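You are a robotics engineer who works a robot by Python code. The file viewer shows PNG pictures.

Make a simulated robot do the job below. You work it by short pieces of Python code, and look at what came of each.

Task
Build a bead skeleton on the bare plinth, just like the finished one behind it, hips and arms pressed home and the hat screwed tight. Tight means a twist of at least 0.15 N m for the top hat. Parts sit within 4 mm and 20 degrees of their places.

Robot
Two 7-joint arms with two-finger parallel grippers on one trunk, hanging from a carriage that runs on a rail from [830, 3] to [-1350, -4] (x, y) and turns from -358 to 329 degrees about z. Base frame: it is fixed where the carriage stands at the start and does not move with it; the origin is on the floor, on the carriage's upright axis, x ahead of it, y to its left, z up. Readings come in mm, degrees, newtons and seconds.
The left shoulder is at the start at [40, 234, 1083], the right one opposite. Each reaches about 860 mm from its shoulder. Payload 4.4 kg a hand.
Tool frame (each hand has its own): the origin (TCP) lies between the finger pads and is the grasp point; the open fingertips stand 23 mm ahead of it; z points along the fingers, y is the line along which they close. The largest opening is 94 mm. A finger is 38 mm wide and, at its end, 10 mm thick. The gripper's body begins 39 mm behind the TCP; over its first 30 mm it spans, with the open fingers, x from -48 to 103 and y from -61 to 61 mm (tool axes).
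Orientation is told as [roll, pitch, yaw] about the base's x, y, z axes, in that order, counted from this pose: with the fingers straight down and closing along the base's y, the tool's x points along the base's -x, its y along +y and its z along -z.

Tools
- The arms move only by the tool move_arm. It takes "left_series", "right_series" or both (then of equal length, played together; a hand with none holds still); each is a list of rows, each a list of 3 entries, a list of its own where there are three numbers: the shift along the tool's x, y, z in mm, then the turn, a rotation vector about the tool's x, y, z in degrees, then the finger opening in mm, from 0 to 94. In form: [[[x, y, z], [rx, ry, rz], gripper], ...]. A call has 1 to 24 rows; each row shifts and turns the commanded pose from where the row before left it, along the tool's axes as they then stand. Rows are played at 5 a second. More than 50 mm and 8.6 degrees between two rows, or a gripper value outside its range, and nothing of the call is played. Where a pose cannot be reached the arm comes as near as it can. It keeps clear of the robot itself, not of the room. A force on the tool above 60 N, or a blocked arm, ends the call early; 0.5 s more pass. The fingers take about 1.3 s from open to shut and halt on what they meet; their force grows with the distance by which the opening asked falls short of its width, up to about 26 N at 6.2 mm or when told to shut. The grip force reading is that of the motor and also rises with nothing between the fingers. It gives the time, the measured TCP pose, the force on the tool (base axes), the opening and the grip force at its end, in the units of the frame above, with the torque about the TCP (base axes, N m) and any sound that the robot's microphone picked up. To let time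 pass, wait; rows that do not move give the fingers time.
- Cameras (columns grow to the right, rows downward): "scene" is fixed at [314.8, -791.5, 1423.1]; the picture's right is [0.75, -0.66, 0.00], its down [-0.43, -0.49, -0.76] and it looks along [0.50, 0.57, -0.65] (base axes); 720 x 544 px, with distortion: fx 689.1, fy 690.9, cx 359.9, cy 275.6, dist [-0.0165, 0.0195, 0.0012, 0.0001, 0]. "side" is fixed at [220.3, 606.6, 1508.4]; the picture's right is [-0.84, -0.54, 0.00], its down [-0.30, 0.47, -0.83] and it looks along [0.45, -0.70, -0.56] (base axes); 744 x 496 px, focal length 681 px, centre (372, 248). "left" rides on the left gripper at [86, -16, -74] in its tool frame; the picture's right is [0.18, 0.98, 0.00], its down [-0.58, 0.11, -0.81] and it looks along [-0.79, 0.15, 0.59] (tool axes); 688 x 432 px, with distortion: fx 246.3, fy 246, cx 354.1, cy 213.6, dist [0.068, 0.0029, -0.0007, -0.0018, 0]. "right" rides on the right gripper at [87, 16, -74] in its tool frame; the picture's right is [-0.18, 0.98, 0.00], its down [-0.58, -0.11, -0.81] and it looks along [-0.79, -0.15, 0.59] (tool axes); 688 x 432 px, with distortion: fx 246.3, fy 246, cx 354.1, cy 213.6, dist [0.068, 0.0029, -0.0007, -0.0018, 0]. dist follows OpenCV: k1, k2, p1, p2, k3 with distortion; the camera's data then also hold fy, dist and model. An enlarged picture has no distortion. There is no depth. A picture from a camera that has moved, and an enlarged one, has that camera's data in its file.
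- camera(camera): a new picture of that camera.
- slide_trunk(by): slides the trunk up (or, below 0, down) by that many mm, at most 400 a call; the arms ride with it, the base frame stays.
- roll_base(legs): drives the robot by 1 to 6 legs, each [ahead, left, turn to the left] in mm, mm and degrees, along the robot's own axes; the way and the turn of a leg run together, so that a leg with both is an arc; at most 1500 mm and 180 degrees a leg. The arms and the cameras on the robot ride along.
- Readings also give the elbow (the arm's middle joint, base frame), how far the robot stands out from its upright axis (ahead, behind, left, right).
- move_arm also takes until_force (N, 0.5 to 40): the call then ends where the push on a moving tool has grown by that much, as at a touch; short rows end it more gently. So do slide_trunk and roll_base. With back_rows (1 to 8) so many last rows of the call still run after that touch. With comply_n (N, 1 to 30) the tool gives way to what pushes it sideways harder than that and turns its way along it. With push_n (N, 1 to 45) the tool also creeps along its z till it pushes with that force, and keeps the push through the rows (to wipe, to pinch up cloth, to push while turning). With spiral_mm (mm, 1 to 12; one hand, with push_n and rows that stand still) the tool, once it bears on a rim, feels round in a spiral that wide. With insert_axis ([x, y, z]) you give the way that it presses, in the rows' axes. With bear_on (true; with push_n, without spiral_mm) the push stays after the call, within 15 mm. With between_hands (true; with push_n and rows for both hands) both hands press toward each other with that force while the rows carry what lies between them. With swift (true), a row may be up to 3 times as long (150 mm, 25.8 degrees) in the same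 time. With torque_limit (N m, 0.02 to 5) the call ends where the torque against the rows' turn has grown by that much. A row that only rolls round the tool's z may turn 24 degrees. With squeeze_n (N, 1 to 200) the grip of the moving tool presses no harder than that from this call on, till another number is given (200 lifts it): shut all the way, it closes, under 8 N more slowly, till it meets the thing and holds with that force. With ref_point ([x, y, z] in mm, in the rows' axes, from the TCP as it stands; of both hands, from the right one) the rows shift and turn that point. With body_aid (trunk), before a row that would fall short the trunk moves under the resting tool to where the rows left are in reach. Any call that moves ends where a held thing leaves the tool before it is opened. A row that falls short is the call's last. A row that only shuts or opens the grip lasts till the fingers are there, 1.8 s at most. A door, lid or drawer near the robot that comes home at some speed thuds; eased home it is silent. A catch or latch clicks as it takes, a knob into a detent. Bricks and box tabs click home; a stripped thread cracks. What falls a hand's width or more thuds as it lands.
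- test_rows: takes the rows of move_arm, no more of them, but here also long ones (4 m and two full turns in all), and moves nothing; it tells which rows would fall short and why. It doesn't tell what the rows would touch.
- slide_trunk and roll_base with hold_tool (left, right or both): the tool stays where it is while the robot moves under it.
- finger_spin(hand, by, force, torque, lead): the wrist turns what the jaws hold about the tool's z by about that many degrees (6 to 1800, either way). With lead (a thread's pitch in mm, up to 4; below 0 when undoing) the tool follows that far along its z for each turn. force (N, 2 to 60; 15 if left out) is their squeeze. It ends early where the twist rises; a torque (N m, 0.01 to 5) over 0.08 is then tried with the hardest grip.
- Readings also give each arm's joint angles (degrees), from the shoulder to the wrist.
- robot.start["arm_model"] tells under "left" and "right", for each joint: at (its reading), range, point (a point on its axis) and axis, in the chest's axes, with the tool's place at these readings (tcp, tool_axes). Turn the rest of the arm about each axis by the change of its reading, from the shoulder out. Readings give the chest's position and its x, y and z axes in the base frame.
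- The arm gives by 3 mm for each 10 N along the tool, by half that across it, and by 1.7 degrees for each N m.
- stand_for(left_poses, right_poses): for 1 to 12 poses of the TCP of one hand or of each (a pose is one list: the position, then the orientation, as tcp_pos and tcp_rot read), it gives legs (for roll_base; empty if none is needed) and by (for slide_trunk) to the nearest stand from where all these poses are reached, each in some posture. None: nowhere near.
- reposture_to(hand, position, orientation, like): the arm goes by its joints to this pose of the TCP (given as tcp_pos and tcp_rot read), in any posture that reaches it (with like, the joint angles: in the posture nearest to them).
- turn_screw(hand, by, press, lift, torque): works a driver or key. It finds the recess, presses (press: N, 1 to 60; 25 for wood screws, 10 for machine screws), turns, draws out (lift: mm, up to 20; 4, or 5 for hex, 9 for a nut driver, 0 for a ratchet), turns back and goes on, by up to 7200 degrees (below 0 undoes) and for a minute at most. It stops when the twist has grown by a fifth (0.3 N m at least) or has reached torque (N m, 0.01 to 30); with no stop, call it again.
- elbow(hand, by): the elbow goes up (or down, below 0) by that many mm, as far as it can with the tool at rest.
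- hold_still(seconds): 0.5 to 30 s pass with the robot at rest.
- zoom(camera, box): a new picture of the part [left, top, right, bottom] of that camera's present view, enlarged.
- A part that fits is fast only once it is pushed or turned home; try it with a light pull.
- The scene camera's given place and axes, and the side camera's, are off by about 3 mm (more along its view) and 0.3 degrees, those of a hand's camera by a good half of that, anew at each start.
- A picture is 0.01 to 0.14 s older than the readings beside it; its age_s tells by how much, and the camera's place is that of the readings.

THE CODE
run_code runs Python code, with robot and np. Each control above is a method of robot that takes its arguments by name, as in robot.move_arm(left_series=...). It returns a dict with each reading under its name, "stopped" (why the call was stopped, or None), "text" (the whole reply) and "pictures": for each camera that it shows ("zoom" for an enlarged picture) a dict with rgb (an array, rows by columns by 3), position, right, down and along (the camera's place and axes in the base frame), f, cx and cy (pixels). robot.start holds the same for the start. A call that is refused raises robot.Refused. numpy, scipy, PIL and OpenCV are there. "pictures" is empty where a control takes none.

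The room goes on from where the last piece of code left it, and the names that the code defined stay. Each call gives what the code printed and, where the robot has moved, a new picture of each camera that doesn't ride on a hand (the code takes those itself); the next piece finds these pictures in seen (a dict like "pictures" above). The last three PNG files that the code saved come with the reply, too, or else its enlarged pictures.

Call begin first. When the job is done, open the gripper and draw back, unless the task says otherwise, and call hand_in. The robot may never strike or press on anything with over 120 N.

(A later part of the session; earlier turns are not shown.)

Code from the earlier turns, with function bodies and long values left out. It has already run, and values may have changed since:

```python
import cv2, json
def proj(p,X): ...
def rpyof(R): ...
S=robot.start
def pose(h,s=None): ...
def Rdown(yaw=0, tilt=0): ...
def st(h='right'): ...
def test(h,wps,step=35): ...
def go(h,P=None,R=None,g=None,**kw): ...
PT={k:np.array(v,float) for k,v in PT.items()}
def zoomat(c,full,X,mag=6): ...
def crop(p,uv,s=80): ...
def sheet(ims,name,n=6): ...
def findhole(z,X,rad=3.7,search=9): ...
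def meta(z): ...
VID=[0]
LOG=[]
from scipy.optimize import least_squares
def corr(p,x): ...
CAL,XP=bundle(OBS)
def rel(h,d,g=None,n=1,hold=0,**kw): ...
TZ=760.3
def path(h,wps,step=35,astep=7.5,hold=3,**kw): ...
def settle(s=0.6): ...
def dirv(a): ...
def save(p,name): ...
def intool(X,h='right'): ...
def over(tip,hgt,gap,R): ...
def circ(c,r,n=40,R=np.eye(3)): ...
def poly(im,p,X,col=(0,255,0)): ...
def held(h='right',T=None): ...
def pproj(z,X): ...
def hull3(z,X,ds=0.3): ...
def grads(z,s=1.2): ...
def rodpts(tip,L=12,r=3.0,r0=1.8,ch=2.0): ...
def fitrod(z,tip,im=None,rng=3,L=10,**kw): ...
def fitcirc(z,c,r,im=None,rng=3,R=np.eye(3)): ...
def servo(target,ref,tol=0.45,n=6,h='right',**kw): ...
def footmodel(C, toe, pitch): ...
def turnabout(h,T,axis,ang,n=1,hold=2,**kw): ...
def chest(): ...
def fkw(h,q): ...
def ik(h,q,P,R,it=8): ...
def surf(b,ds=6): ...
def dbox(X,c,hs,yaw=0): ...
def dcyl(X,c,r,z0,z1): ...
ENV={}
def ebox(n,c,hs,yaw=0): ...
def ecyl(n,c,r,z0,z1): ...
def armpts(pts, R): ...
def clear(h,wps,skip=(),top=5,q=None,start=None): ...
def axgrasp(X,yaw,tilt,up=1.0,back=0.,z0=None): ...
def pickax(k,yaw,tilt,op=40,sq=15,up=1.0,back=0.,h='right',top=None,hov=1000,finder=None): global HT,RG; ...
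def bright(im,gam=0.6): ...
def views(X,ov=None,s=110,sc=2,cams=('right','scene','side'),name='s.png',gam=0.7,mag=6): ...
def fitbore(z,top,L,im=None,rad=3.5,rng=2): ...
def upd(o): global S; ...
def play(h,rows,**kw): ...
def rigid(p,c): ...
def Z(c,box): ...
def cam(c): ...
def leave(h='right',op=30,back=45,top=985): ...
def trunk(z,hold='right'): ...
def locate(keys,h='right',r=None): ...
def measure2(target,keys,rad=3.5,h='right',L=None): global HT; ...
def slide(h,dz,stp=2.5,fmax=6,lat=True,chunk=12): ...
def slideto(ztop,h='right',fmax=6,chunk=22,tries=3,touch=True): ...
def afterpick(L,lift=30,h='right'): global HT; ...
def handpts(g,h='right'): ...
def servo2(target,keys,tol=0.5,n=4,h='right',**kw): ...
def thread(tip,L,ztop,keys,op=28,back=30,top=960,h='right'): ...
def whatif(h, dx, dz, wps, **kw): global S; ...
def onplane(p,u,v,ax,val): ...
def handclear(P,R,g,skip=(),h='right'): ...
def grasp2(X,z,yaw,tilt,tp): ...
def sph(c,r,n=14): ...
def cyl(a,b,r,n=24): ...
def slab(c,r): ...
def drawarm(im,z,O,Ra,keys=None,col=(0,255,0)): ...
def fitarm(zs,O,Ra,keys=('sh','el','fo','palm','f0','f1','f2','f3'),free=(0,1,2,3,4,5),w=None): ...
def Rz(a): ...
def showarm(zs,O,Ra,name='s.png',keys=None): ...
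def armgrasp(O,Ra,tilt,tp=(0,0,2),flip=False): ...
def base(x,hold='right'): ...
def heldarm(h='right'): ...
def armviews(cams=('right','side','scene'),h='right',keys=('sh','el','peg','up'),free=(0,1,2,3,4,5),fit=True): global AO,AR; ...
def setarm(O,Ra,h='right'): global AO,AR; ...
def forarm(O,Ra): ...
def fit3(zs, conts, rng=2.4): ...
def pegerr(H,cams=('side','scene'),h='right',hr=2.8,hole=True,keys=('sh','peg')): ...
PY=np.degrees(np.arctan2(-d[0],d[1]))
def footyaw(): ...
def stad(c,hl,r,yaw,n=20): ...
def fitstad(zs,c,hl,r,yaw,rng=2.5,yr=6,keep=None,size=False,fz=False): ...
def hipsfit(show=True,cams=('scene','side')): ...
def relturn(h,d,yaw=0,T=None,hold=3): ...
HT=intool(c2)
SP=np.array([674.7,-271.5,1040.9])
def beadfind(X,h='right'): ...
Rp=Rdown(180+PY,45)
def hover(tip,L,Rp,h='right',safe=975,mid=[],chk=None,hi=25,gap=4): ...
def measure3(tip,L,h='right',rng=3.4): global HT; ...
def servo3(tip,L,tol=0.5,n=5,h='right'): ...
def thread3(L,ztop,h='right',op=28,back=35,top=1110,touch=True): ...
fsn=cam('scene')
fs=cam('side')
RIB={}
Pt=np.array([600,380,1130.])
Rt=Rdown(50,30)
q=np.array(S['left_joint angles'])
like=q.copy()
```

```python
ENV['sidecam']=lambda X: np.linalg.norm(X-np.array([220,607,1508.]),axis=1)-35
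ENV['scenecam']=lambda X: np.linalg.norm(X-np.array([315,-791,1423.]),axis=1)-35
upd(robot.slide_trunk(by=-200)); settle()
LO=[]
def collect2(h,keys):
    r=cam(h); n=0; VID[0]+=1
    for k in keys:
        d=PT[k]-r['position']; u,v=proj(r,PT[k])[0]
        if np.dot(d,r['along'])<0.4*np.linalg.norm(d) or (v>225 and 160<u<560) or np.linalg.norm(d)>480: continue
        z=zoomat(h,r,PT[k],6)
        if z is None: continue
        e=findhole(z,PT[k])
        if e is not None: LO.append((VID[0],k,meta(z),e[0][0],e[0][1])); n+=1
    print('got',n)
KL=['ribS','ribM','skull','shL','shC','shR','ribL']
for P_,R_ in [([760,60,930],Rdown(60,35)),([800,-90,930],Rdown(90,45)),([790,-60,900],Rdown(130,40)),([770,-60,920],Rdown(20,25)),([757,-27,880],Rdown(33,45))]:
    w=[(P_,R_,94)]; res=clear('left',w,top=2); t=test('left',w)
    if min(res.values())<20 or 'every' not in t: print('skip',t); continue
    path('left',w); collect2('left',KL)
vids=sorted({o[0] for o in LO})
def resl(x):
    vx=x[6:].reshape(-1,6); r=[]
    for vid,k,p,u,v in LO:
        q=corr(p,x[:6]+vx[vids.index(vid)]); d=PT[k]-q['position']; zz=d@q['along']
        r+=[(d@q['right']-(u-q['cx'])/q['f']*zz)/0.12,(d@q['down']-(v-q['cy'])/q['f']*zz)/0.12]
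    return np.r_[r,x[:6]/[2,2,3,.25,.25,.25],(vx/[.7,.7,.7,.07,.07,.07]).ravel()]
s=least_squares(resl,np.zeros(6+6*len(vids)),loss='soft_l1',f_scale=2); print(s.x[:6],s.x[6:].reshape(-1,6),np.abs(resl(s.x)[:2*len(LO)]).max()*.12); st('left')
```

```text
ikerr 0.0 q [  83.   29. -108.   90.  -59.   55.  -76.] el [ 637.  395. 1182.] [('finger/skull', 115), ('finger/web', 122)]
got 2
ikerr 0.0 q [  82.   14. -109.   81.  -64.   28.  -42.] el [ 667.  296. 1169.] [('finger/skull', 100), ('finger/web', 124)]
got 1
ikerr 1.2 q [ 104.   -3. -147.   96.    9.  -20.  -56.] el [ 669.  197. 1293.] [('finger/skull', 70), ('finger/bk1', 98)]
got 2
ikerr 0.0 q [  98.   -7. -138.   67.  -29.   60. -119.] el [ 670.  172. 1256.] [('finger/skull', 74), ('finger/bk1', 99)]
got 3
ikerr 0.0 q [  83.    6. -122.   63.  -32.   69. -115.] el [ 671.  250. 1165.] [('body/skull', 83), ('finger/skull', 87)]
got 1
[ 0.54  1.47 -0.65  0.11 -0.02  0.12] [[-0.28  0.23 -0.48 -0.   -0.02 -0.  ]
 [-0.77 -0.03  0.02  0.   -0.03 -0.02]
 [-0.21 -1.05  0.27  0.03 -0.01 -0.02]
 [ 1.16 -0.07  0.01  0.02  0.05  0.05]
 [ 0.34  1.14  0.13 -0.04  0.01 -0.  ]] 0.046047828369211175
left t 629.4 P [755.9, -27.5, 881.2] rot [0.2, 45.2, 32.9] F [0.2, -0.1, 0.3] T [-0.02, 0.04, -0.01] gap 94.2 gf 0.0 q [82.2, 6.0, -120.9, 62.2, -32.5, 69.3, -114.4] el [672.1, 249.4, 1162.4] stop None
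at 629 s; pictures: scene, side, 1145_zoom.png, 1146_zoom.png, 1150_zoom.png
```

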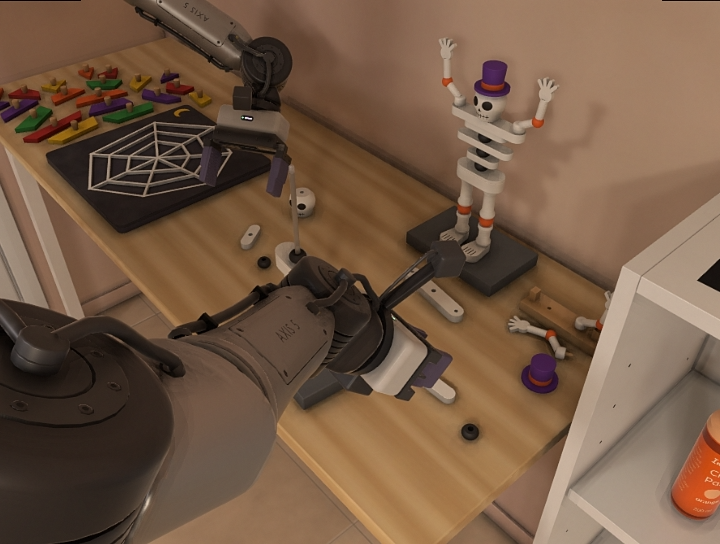

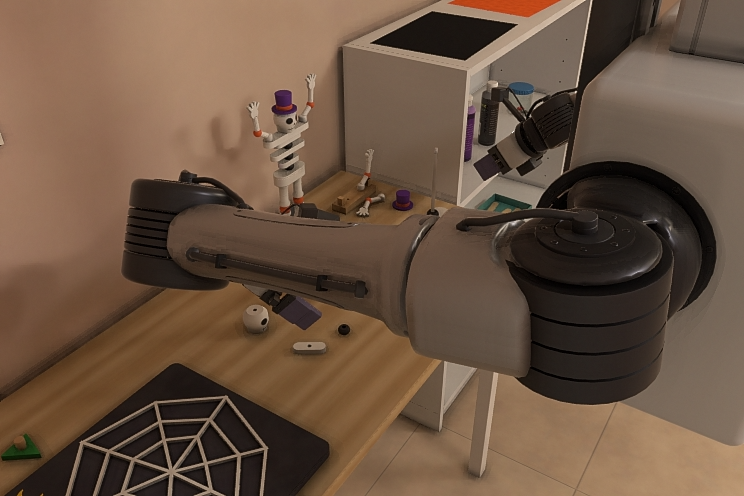

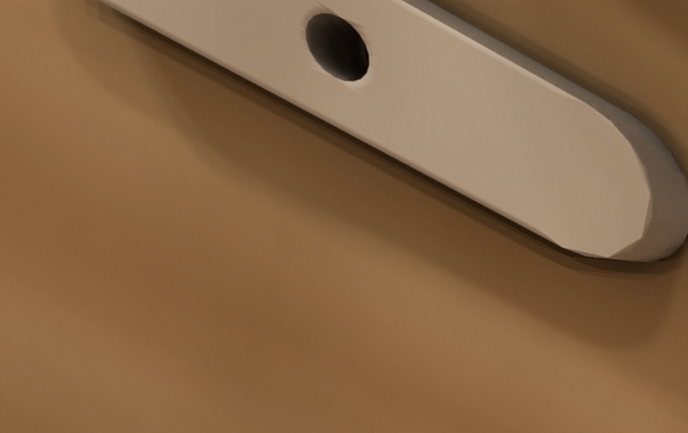

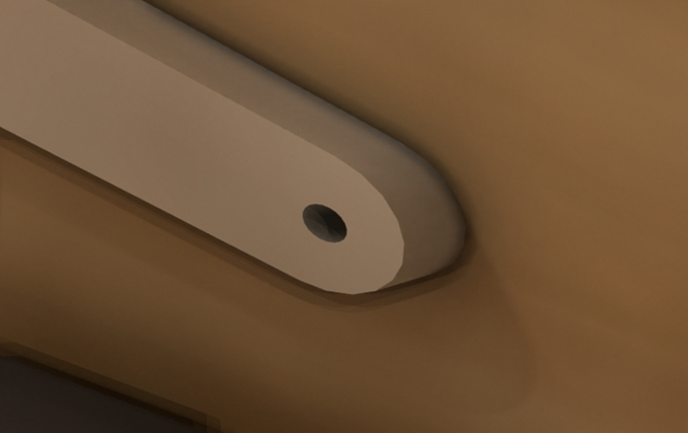

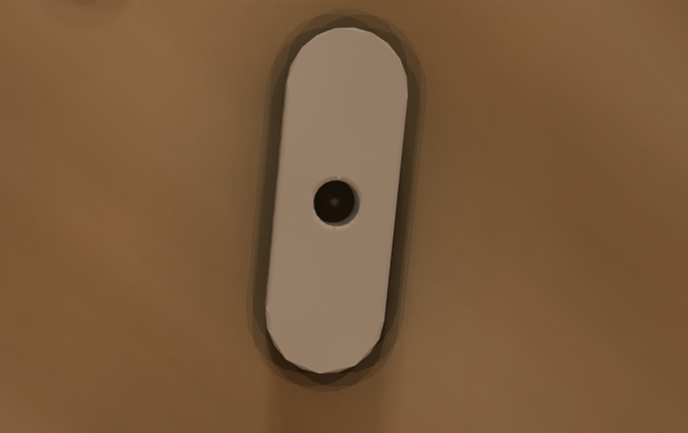

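```python
CAL['left']=s.x[:6]
Pg,Rg=axgrasp(PT['ribS'],33.7,45,-0.5); clear('left',[(Pg,Rg,32)],skip=('ribS','table'))
pickax('ribS',33.7,45,op=32,sq=20,up=-0.5,h='left',hov=870); afterpick(10,h='left')
def heldyaw(hl,r,h,yaw):
    z=zoomat(h,cam(h),held(h),2); c_,y_,_,_=fitstad([z],held(h),hl,r,yaw,keep=lambda B:np.abs(B[:,0])>12); im=z['rgb'].copy(); poly(im,z,stad(c_,hl,r,y_)); save(im,'y.png'); print(c_-held(h),y_-yaw); return y_
heldyaw(26,9,'left',33.7); st('left')
```

```text
ikerr 0.0 q [  71.    0. -122.   44.  -34.   72. -123.] el [ 650.  212. 1091.] [('body/skull', 14), ('finger/bk1', 27), ('body/table', 31), ('finger/skull', 32), ('body/ribS', 36)]
left t 630.8 P [757.2, -25.0, 813.1] rot [0.0, 44.9, 33.9] F [-0.4, -0.1, 1.0] T [0.01, -0.03, -0.01] gap 32.3 gf 0.1 q [74.6, 2.5, -122.5, 51.3, -32.8, 69.4, -119.8] el [658.3, 226.7, 1111.2] stop None
seen [-1.15 -0.05  0.  ]
seen [-0.35  1.    0.  ]
pos err [-0.15  0.29 -2.6 ]
left t 633.4 P [758.5, -25.6, 792.3] rot [0.0, 44.9, 33.4] F [-0.1, -0.1, -0.2] T [-0.03, 0.03, -0.01] gap 32.3 gf 0.0 q [71.4, 0.3, -122.3, 45.3, -33.5, 71.3, -122.4] el [647.7, 213.8, 1091.1] stop None
left t 635.0 P [758.7, -25.6, 791.9] rot [0.0, 44.9, 33.4] F [0.3, 0.0, 0.8] T [0.02, -0.01, 0.01] gap 16.3 gf 18.7 q [71.3, 0.3, -122.2, 45.1, -33.5, 71.4, -122.4] el [649.5, 212.3, 1091.0] stop None
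HT [-13.2    0.34  17.52] 0.46845206431022035
pos err [-1.2 -0.6  2.5]
shift [0.2 0.1 0. ] bore [ -0.4   1.5 -10. ] (np.float64(0.3545618417972954), np.float64(0.34254427316665687))
[-0.71  0.71  0.  ] -1.152588321315882
left t 636.5 P [759.9, -25.0, 819.4] rot [0.0, 44.9, 33.4] F [0.0, -0.1, -0.1] T [0.01, -0.03, 0.01] gap 16.3 gf 18.9 q [75.0, 2.6, -121.5, 51.5, -33.7, 70.3, -119.3] el [657.5, 230.5, 1116.5] stop None
at 637 s; pictures: scene, side, z.png, b.png, y.png
```

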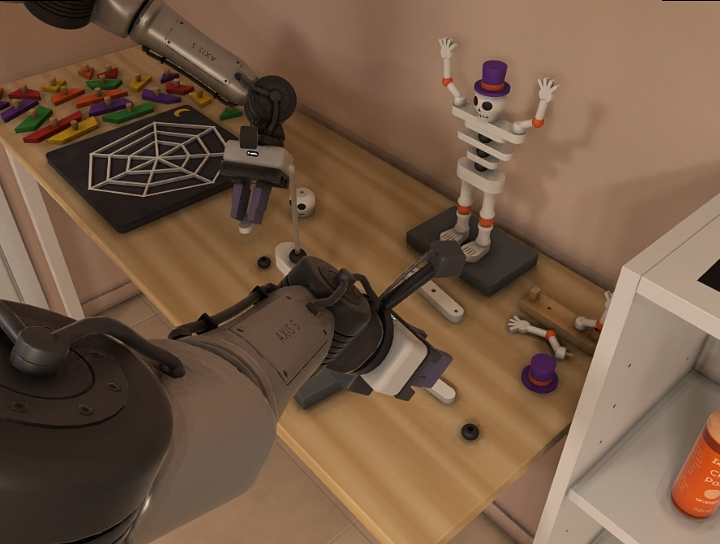

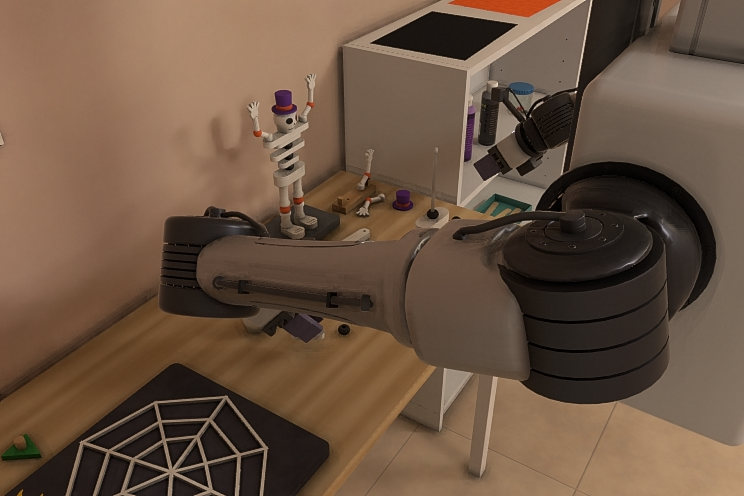

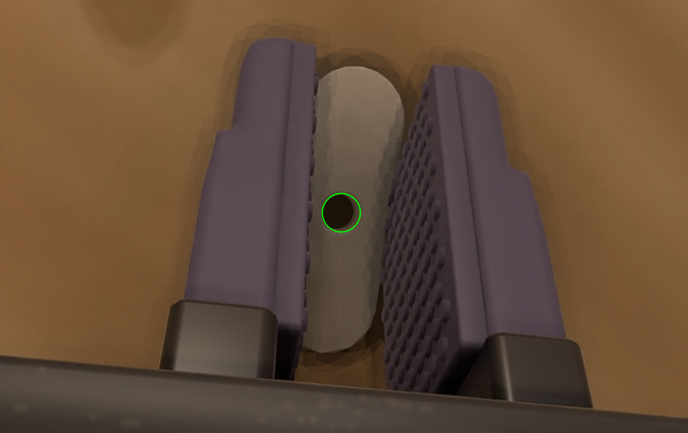

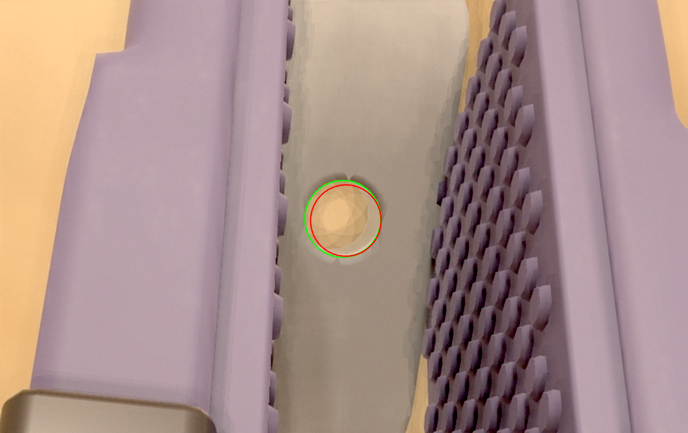

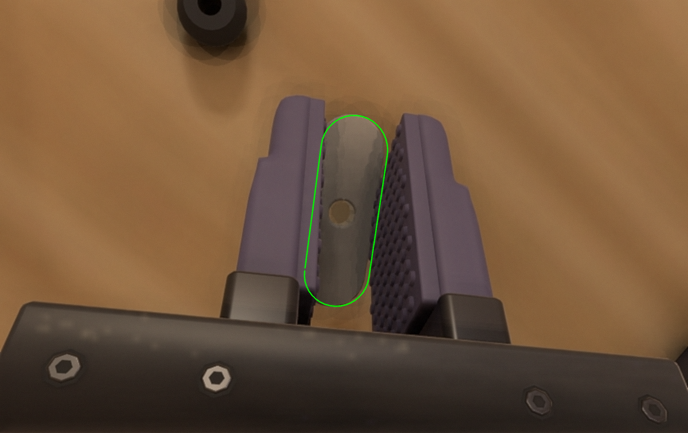

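```python
P,R=pose('left'); path('left',[([P[0]-10,P[1],940],R,None)],step=25)
upd(robot.slide_trunk(by=140)); settle(); st('left')
Rf=Rdown(90+PY+0.5,45)
hover(SP,10,Rf,h='left',safe=1090,mid=[([720,-150,1100],Rdown(65,45),None)],chk=110)
e=measure3(SP,10,'left')
```

```text
pos err [-0.2  0.8 -3.4]
left t 641.5 P [748.9, -25.1, 1082.4] rot [0.0, 44.9, 33.4] F [0.5, -0.7, 0.3] T [0.01, 0.01, 0.02] gap 16.3 gf 18.8 q [89.9, 9.4, -120.8, 72.2, -30.2, 67.6, -109.5] el [673.5, 270.3, 1352.5] stop None
ikerr 0.1 q [  81.  -19. -135.   67.  -24.    7.  -63.] el [ 639.   90. 1290.] [('finger/stack', 7), ('body/spine2', 10), ('finger/hips2', 19), ('cam/spine2', 22), ('finger/rodR', 32)]
every row is in reach
pos err [-1.84 -2.7   0.22]
left t 646.3 P [677.1, -266.0, 1076.9] rot [-0.1, 45.1, 85.0] F [-0.1, 0.1, 0.3] T [-0.03, -0.01, 0.0] gap 16.3 gf 18.5 q [98.3, -18.2, -131.6, 80.5, -19.0, 6.3, -56.4] el [646.7, 99.3, 1395.1] stop None
tip off [1.1 2. ] 0.37 hole [0. 0.] ERR [ -0.77  -0.66 -13.78]
at 646 s; pictures: scene, side, z.png
```

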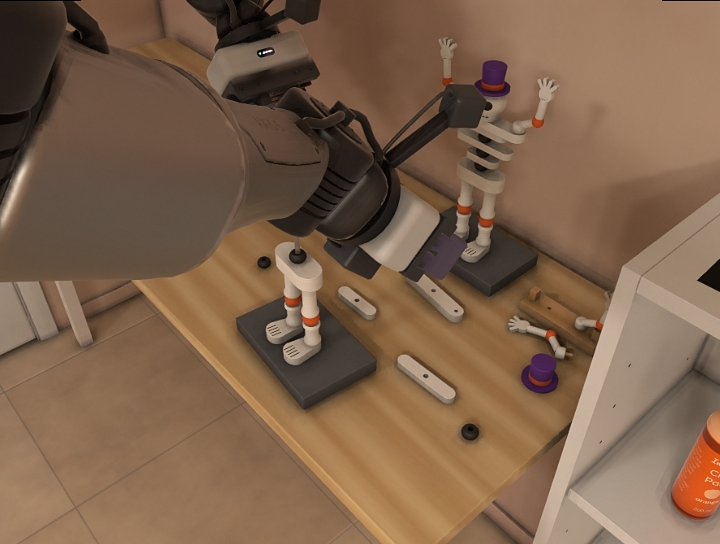

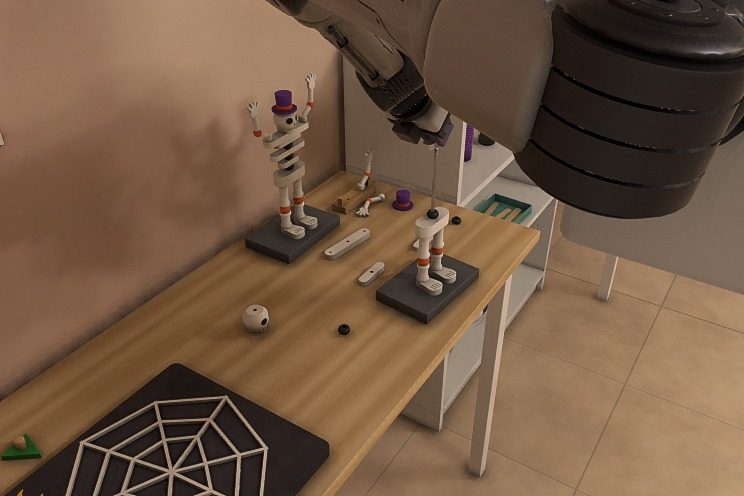

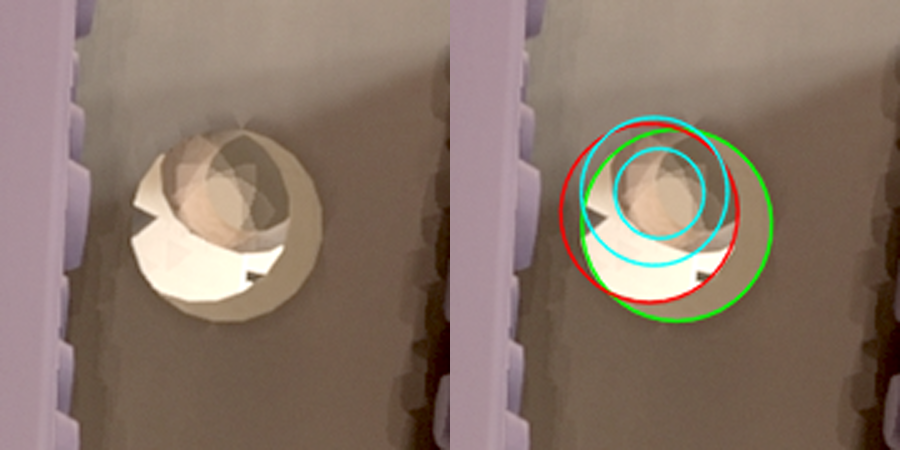

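```python
rel('left',[-1.9,-1.2,12],n=2,hold=2)
upd(robot.elbow(hand='left',by=-130)); settle(); st('left')
def escore2(z,G,C):
    uv=pproj(z,C); t=np.roll(uv,-1,-2)-np.roll(uv,1,-2); t/=np.linalg.norm(t,axis=-1,keepdims=True)+1e-9; m=uv.astype(np.float32)
    gx=cv2.remap(G[0],m[...,0],m[...,1],cv2.INTER_LINEAR); gy=cv2.remap(G[1],m[...,0],m[...,1],cv2.INTER_LINEAR)
    gn=np.linalg.norm(gx*t[...,1:2]-gy*t[...,0:1],axis=-1); gt=np.linalg.norm(gx*t[...,0:1]+gy*t[...,1:2],axis=-1)
    return np.clip(gn-1.5*gt,0,0.25).mean(-1)
def measure3(tip,L,h='right',rng=3.6):
    global HT
    c=held(h); z=zoomat(h,cam(h),c,6); im=bright(z['rgb'])
    t,s1=fitcirc(z,c,3.5,im,0.6); HT=intool(t,h); b=t-[0,0,L]; poly(im,z,circ(b,3.5),(255,0,0))
    m=np.ones(z['rgb'].shape[:2],np.uint8)
    for cc in(t,b):
        mm=np.zeros_like(m); cv2.fillPoly(mm,[np.round(pproj(z,circ(cc,3.1))).astype(np.int32)],1); m&=mm
    G=grads(z); G=[g*m[...,None] for g in G]; best=np.zeros(3); Cs=[circ(tip,1.9,41)[:-1],circ(tip-[0,0,1.5],2.95,61)[:-1]]
    for rr,stp in((rng,0.15),(0.2,0.05)):
        a=np.arange(-rr,rr+1e-6,stp); D=best+np.stack(np.meshgrid(a,a,[0.]),-1).reshape(-1,3); sc=sum(escore2(z,G,C[None]+D[:,None])*w for C,w in zip(Cs,(.6,1))); best=D[np.argmax(sc)]
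    for C in Cs: poly(im,z,np.vstack([C,C[:1]])+best,(0,255,255))
    uv=pproj(z,t); save(np.hstack([cv2.resize(crop({'rgb':i},uv,90),None,fx=2.5,fy=2.5,interpolation=cv2.INTER_CUBIC) for i in(bright(z['rgb']),im)]),'z.png')
    e=tip+best-t; print('tip off',best[:2],'%.3f'%sc.max(),'hole',(t-c)[:2],'ERR',e); return e
go('left',over(SP+[1.,1.5,0],10,4,Rf),Rf,step=5); st('left')
e=measure3(SP,10,'left')
```

```text
left t 649.9 P [676.1, -267.8, 1089.4] rot [-0.1, 45.1, 85.0] F [0.3, 0.0, 0.0] T [0.0, 0.0, -0.02] gap 16.3 gf 18.7 q [76.9, -6.7, -102.7, 81.3, -95.5, 32.5, -8.2] el [657.4, 160.6, 1281.8] stop None
pos err [2.86 0.1  0.92]
left t 651.2 P [673.4, -267.3, 1076.2] rot [-0.1, 44.9, 84.8] F [0.0, -0.9, -0.1] T [-0.02, -0.02, -0.02] gap 16.3 gf 18.3 q [75.8, -6.8, -103.3, 80.6, -96.0, 31.8, -8.8] el [654.4, 160.7, 1270.8] stop None
tip off [-2.25  0.5 ] 0.117 hole [0. 0.] ERR [ -0.41  -0.94 -13.07]
at 651 s; pictures: scene, side, z.png
```

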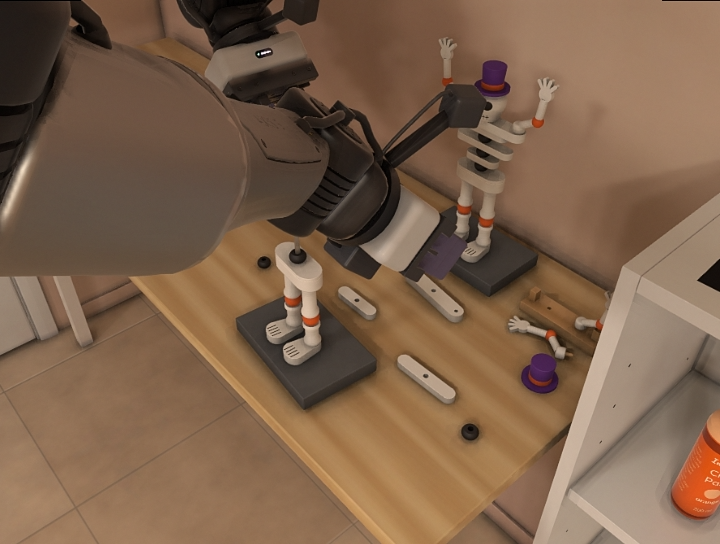

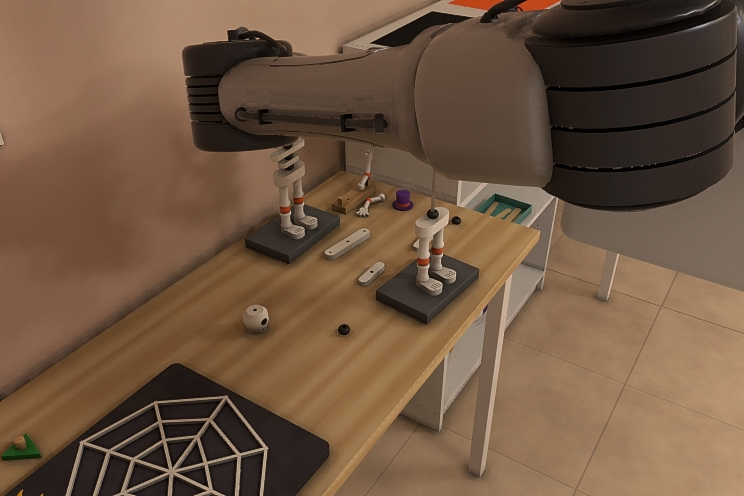

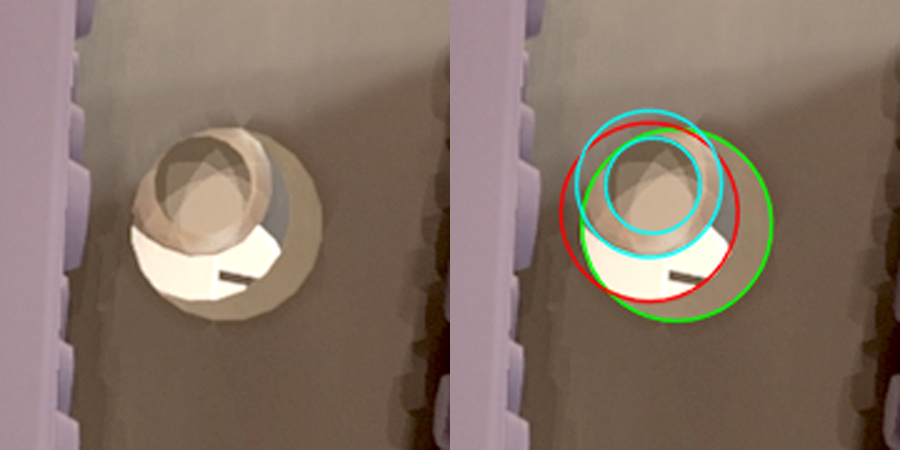

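```python
clear('left',[(over(SP,10,-112,Rf),Rf,None)],skip=('spine2','stack'))
thread3(10,936,h='left',op=26,back=40,top=1100)
ebox('stack',[SP[0],SP[1],925],[10.5,26,11],PY)
```

```text
ikerr 0.0 q [  63.  -10. -106.   66.  -92.   27.  -25.] el [ 621.  142. 1198.] [('body/spine2', 10), ('finger/hips2', 17), ('cam/spine2', 21), ('finger/rodR', 31), ('finger/rodL', 31)]
tip off [-2.25  0.5 ] 0.118 hole [0. 0.] ERR [ -0.41  -0.94 -13.07]
tip off [-0.9 -0.6] 0.127 hole [0. 0.] ERR [ -1.43  -0.33 -14.89]
tip off [-0.3  -0.95] 0.126 hole [ 0.   -0.05] ERR [  0.27  -0.23 -13.49]
[ 674.2 -272.  1040.3] [ 0.6 -0.5  0.1] [0.01, -0.03, -0.01] 
[ 673.4 -271.1 1018.5] [-0.6, 0.0, 0.1] [0.01, -0.01, 0.01] 
[ 672.9 -270.3  998.3] [2.2, -0.5, 0.3] [-0.01, -0.08, -0.01] 
[ 673.  -271.5  976.9] [-0.7, 0.1, -0.6] [0.04, 0.03, -0.01] 
[ 674.5 -270.4  955.8] [0.5, 0.2, -0.6] [0.02, 0.0, 0.0] 
[ 673.2 -272.   940.1] [-0.4, 0.9, 0.0] [-0.02, 0.0, -0.03] 
STOPPED stopped in row 7 (left hand): th
[ 672.7 -270.2  935.3] [0.3, -0.3, 0.5] [-0.03, -0.02, 0.01] STOP
pos err [0.6 0.3 3.7]
threaded True
at 675 s; pictures: scene, side, z.png
```

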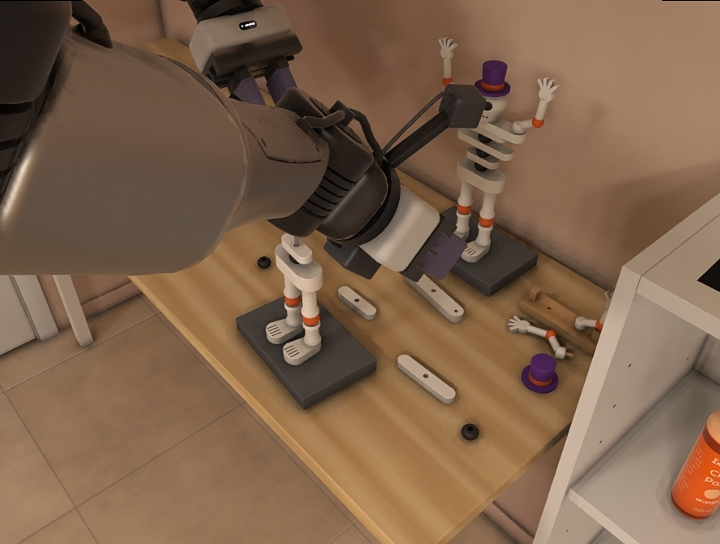

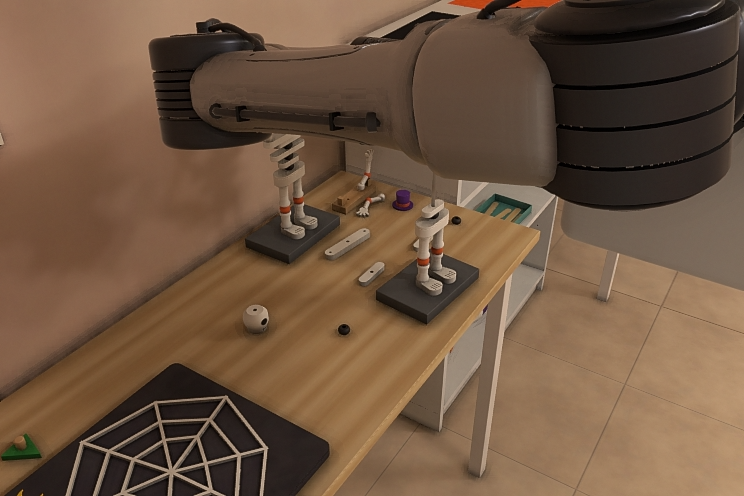

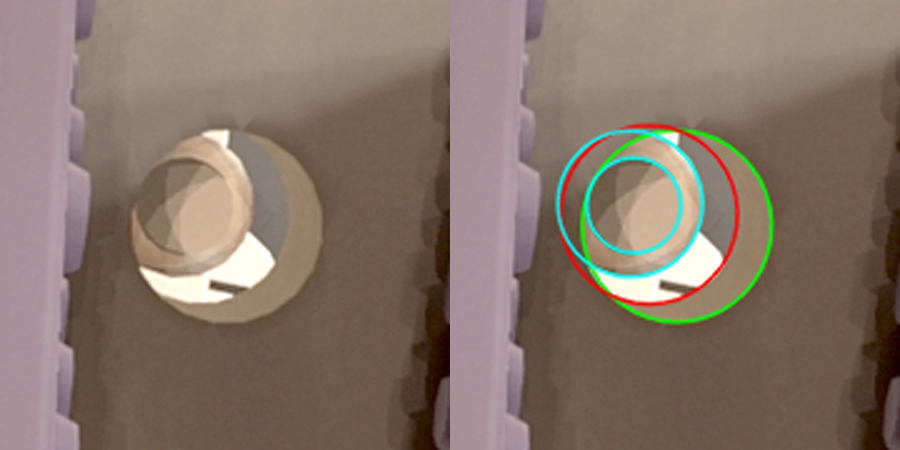

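```python
def ribyaw(ztop,hl,r=9,cams=('side',)):
    c=np.array([SP[0],SP[1],ztop]); zs=[zoomat(k,cam(k),c,6 if k in('side','scene') else 4) for k in cams]
    c_,y_,_,_=fitstad(zs,c,hl,r,90+PY,fz=len(zs)>1); ims=[]
    for z in zs:
        im=bright(z['rgb'],.9); poly(im,z,stad(c_,hl,r,y_)); ims.append(cv2.resize(crop({'rgb':im},pproj(z,c),200),None,fx=1.3,fy=1.3))
    sheet(ims,'s.png'); print('centre off',c_-c,'yaw off',y_-90-PY); return c_,y_
path('left',[([720,-160,1100],Rdown(70,45),36)]); ribyaw(936,26,cams=('side','left'))
path('left',[([735,-93,1060],Rdown(65,45),36)]); upd(robot.slide_trunk(by=-130)); settle()
Pg,Rg=axgrasp(PT['bk1'],65,45,-0.5); clear('left',[(Pg,Rg,36)],skip=('bk1','table'))
pickax('bk1',65,45,op=36,up=-1.5,h='left',hov=900,finder=lambda X:beadfind(X,'left')); afterpick(12,h='left')
```

```text
pos err [ 1.3 -0.4 -1.6]
centre off [-0.97  1.56  0.51] yaw off -0.9415909920059953
pos err [-1.3 -2.1 -1.9]
ikerr 0.0 q [ 57.   8. -93.  63. -69.  51. -80.] el [ 613.  257. 1032.] [('body/table', 31), ('body/skull', 45), ('body/bk1', 46), ('wrist/skull', 63), ('finger/plinth', 64)]
left t 682.3 P [737.5, -91.3, 814.4] rot [0.6, 45.2, 65.3] F [0.2, 0.1, 0.9] T [-0.01, 0.02, 0.0] gap 35.4 gf 0.1 q [58.6, 9.5, -92.4, 66.8, -69.7, 51.5, -76.6] el [619.6, 266.6, 1044.1] stop None
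seen [-0.4  1.   0. ]
seen [ 0.3 -0.2  0. ]
left t 685.1 P [735.7, -90.8, 788.3] rot [-0.1, 45.3, 65.3] F [-0.4, 0.2, 1.5] T [0.0, 0.04, 0.01] gap 35.5 gf 0.0 q [56.2, 8.6, -92.1, 63.4, -69.8, 50.6, -79.8] el [609.5, 261.9, 1028.2] stop None
left t 686.8 P [736.0, -90.7, 788.3] rot [0.0, 45.3, 65.4] F [-0.3, 1.1, 3.6] T [0.05, -0.01, 0.03] gap 19.1 gf 15.2 q [56.2, 8.5, -92.1, 63.3, -69.8, 50.7, -79.8] el [609.7, 262.0, 1029.7] stop None
HT [-8.85  0.1  13.8 ] 0.41301156257693167
shift [ 0.05 -0.05  0.  ] bore [  0.   -0.1 -12. ] (np.float64(0.4657933919195321), np.float64(0.7118319771512347))
at 688 s; pictures: scene, side, s.png, z.png, b.png
```

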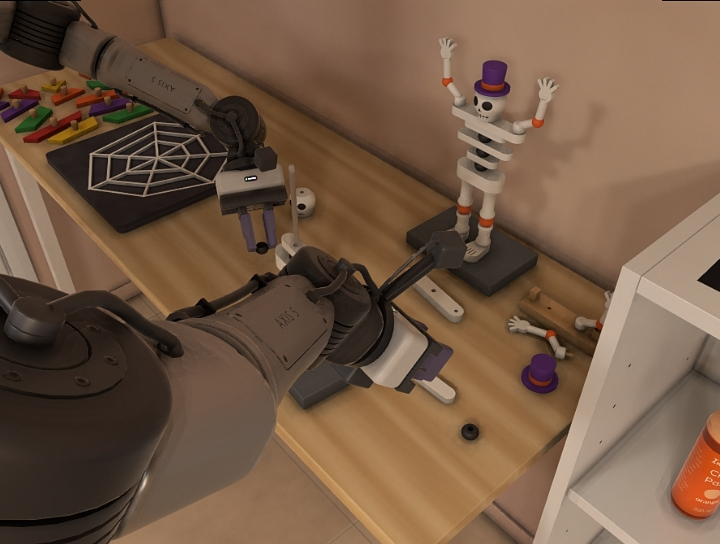

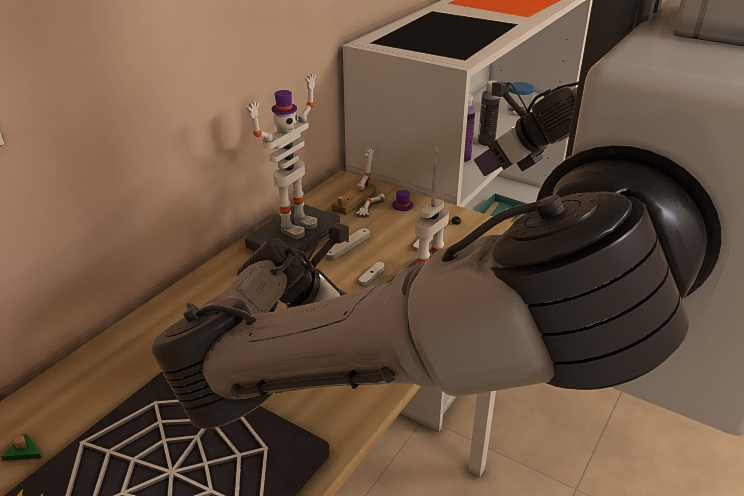

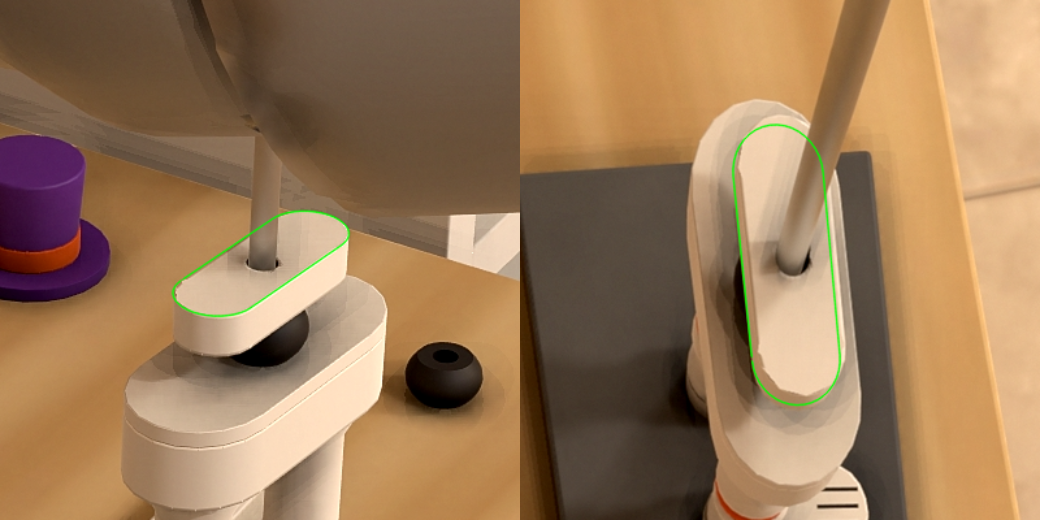

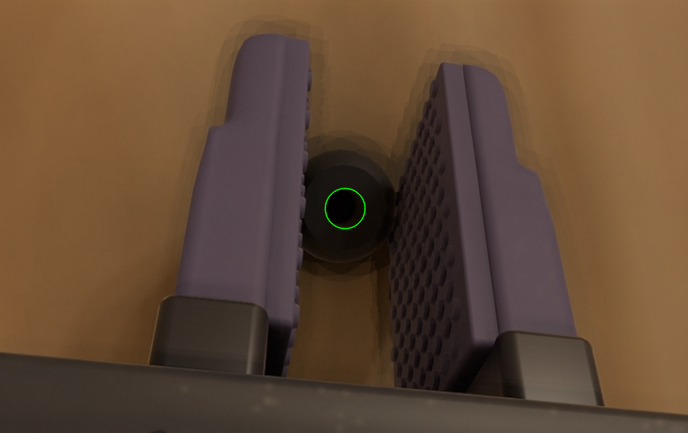

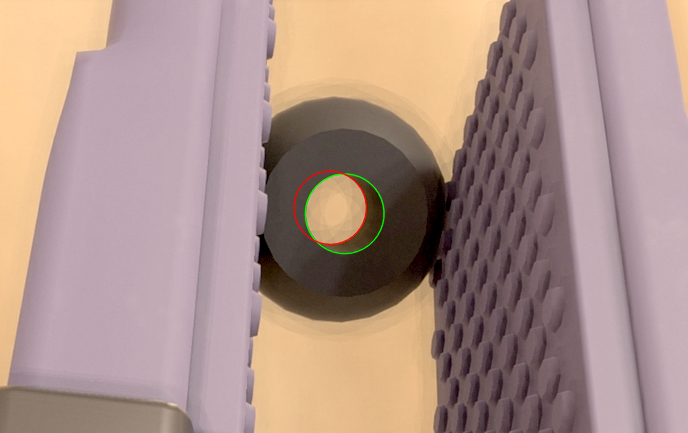

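```python
P,R=pose('left'); path('left',[([P[0],P[1],960],R,None)],step=25)
upd(robot.slide_trunk(by=130)); settle(); st('left')
hover(SP,12,Rf,h='left',safe=1090,mid=[([700,-190,1100],Rdown(75,45),None)],chk=98)
thread3(12,948+2.5,h='left',op=28,back=40,top=1100,touch=False)
ecyl('stack2',SP,10.3,936,948)
path('left',[([720,-140,1110],Rdown(70,45),36)]); ribyaw(936,26,cams=('side',));
```

```text
left t 693.0 P [735.3, -91.1, 1089.7] rot [0.0, 45.3, 65.4] F [0.5, -0.3, -1.1] T [0.01, 0.02, 0.02] gap 19.1 gf 14.8 q [71.9, 15.7, -91.6, 85.5, -69.0, 52.8, -59.1] el [649.9, 312.5, 1257.5] stop None
ikerr 0.0 q [  65.  -10. -107.   68.  -92.   26.  -23.] el [ 627.  143. 1208.] [('finger/stack', 6), ('body/spine2', 10), ('finger/hips2', 28), ('cam/spine2', 30), ('finger/rodL', 39)]
every row is in reach
pos err [-1.97 -1.29 -1.18]
left t 697.1 P [677.0, -266.7, 1074.6] rot [-0.3, 44.5, 85.2] F [0.0, -0.4, -0.3] T [0.03, -0.01, -0.04] gap 19.1 gf 15.0 q [76.4, -7.1, -104.2, 80.4, -96.3, 31.4, -7.7] el [656.2, 160.0, 1277.6] stop None
tip off [-0.4  1. ] 0.128 hole [0. 0.] ERR [ -2.46  -0.42 -17.15]
tip off [-0.9  0.1] 0.142 hole [0. 0.] ERR [  0.44  -0.32 -15.95]
tip off [-0.9  0.1] 0.141 hole [0. 0.] ERR [  0.44  -0.32 -15.95]
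tip off [-1.4   0.15] 0.203 hole [0. 0.] ERR [ -0.36   0.43 -16.55]
tip off [-0.85 -0.1 ] 0.138 hole [0. 0.] ERR [  0.39  -0.32 -16.75]
STOPPED stopped in row 12 (left hand): t
[ 673.5 -271.  1046.1] [-0.1  0.7  0. ] [0.01, 0.02, 0.0] STOP
threaded False
  >> heard: pop
centre off [0.6  1.66 0.  ] yaw off 8.395627492988059
at 707 s; pictures: scene, side, z.png, s.png
```

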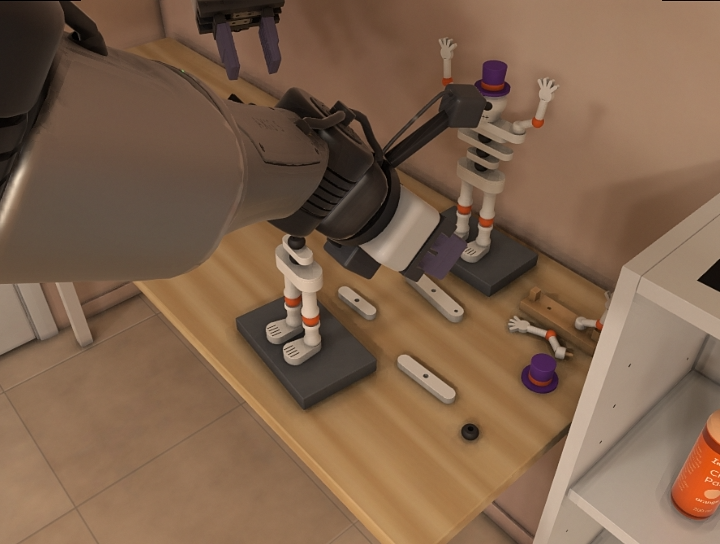

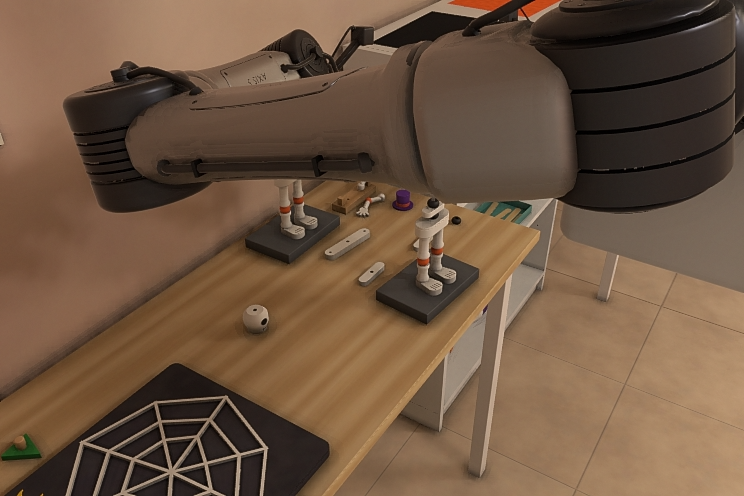

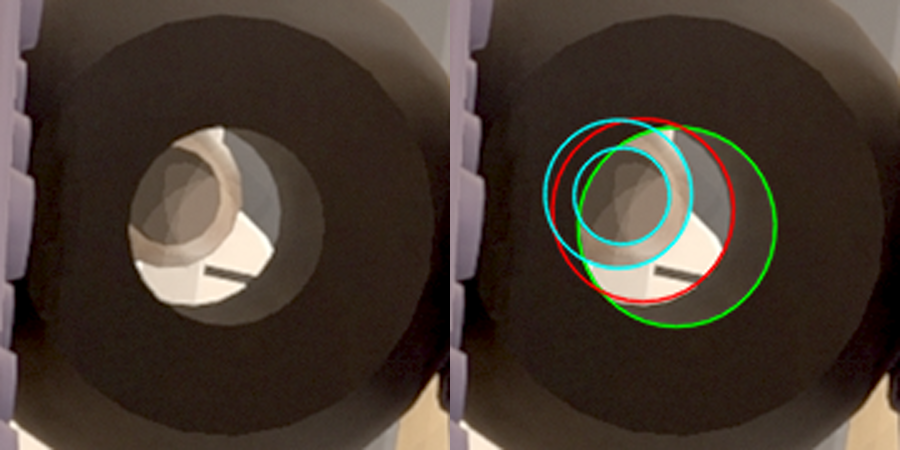

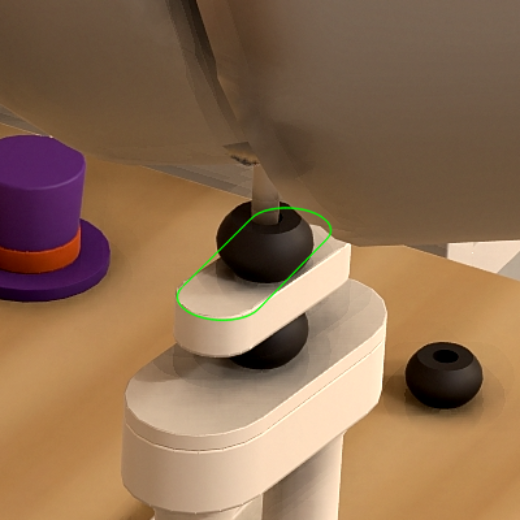

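```python
print(LOG[-1][-400:])
path('right',[([640,-560,1000],Rp,None)]) if False else None
fsn=cam('scene'); fs=cam('side'); c=np.array([674.7,-271.5,913.9]); zs=[zoomat('scene',fsn,c-[0,0,20],6),zoomat('side',fs,c-[0,0,20],6)]
kp=lambda B:(np.abs(B[:,0])>22)
c2,y2,_,_=fitstad(zs,c,38.5,16,90+PY,fz=True); print(c2-c,y2-90-PY); ims=[]
for z in zs:
    im=bright(z['rgb'],.9); poly(im,z,stad(c,38.5,16,90+PY)); poly(im,z,stad(c-[0,0,20],38.5,16,90+PY),(255,255,0)); ims.append(cv2.resize(crop({'rgb':im},pproj(z,c-[0,0,10]),200),None,fx=1.6,fy=1.6))
sheet(ims,'s.png')
r=cam('left'); z=zoomat('left',r,SP-[0,0,30],3); im=bright(z['rgb']); poly(im,z,hull3(z,rodpts(SP,90))); save(im,'z.png')
```

```text
[67.4, 93.6, -104.2, 124.2, 14.4, -35.8, -99.3]
right_elbow: [306.9, -610.4, 1360.5]
left joints allow a turn about the tool's z of: [120.0, -290.0]
trunk travel left (down, up): [-587.0, 183.0]
robot x, y, heading: [259.5, -3.2, 0.4]
stands out: [559.0, 94.0, 338.0, 679.0]
chest position: [261.8, 0.2, 1370.0]
chest axes: [[1.0, 0.0041, 0.0], [-0.0041, 1.0, 0.0001], [0.0, -0.0001, 1.0]]
heard: pop
[ 0.   -0.3  -0.83] -0.10826580971290056
Traceback (most recent call last):
  File "code110", line 10, in <module>
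    r=cam('left'); z=zoomat('left',r,SP-[0,0,30],3); im=bright(z['rgb']); poly(im,z,hull3(z,rodpts(SP,90))); save(im,'z.png')
                                                               ~^^^^^^^
TypeError: 'NoneType' object is not subscriptable
at 707 s; pictures: s.png
```

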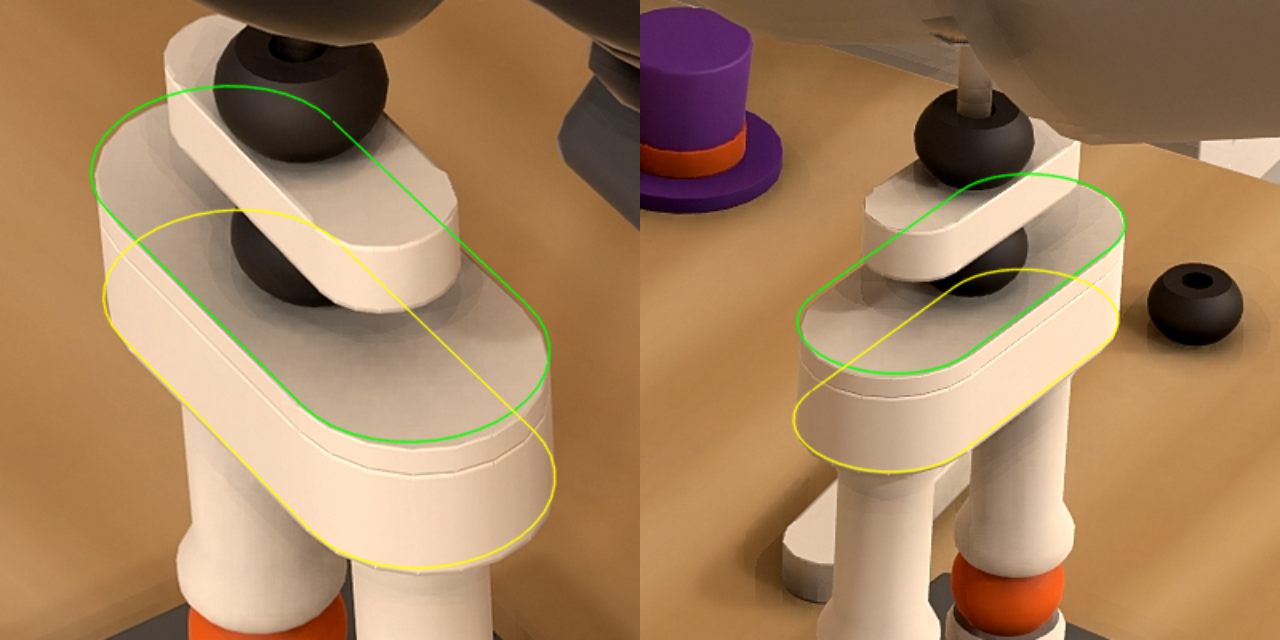

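```python
path('left',[([680,60,1110],Rdown(60,40),36)]); st('left')
Rh=Rdown(PY)
w=[([680,-430,1120],Rdown(90,20),26),([680,-350,1125],Rh,26),([SP[0],SP[1],1090],Rh,26)]
res=clear('right',w); t=test('right',w); print(t)
assert min(res.values())>10 and 'every' in t
path('right',w,step=25); st()
zs=[zoomat('side',cam('side'),SP,6),zoomat('right',cam('right'),SP,5)]; im=bright(zs[1]['rgb'])
tip,s_=fitrod(zs[1],SP-[0,0,.8],im,rng=4); print(tip-SP); save(im,'z.png')
im=bright(zs[0]['rgb']); poly(im,zs[0],hull3(zs[0],rodpts(SP,60))); save(im,'z2.png')
```

```text
pos err [2.2 3.2 0.1]
left t 708.4 P [677.8, 56.8, 1109.9] rot [0.0, 39.8, 60.2] F [-0.3, 0.8, 0.1] T [0.01, 0.03, -0.01] gap 35.6 gf 0.1 q [75.9, 38.3, -94.6, 109.3, -70.7, 56.8, -60.4] el [603.9, 443.8, 1290.9] stop None
ikerr 0.0 q [ 69.  61. -86. 123.  74. -83.  68.] el [ 500. -545. 1297.] [('finger/spine2', 28), ('elbow/scenecam', 87), ('body/spine2', 88), ('upper/scenecam', 100), ('fore0/scenecam', 106)]
every row is in reach
pos err [ 1.  -2.6  0.5]
right t 715.4 P [673.7, -268.9, 1089.5] rot [-0.1, 0.4, -5.2] F [0.3, 0.1, 0.0] T [-0.02, 0.0, 0.0] gap 26.4 gf 0.0 q [68.6, 60.6, -85.3, 122.9, 73.8, -84.1, 68.1] el [501.7, -544.5, 1296.9] stop None
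[-1.45 -0.05 -0.8 ]
at 715 s; pictures: scene, side, z.png, z2.png
```

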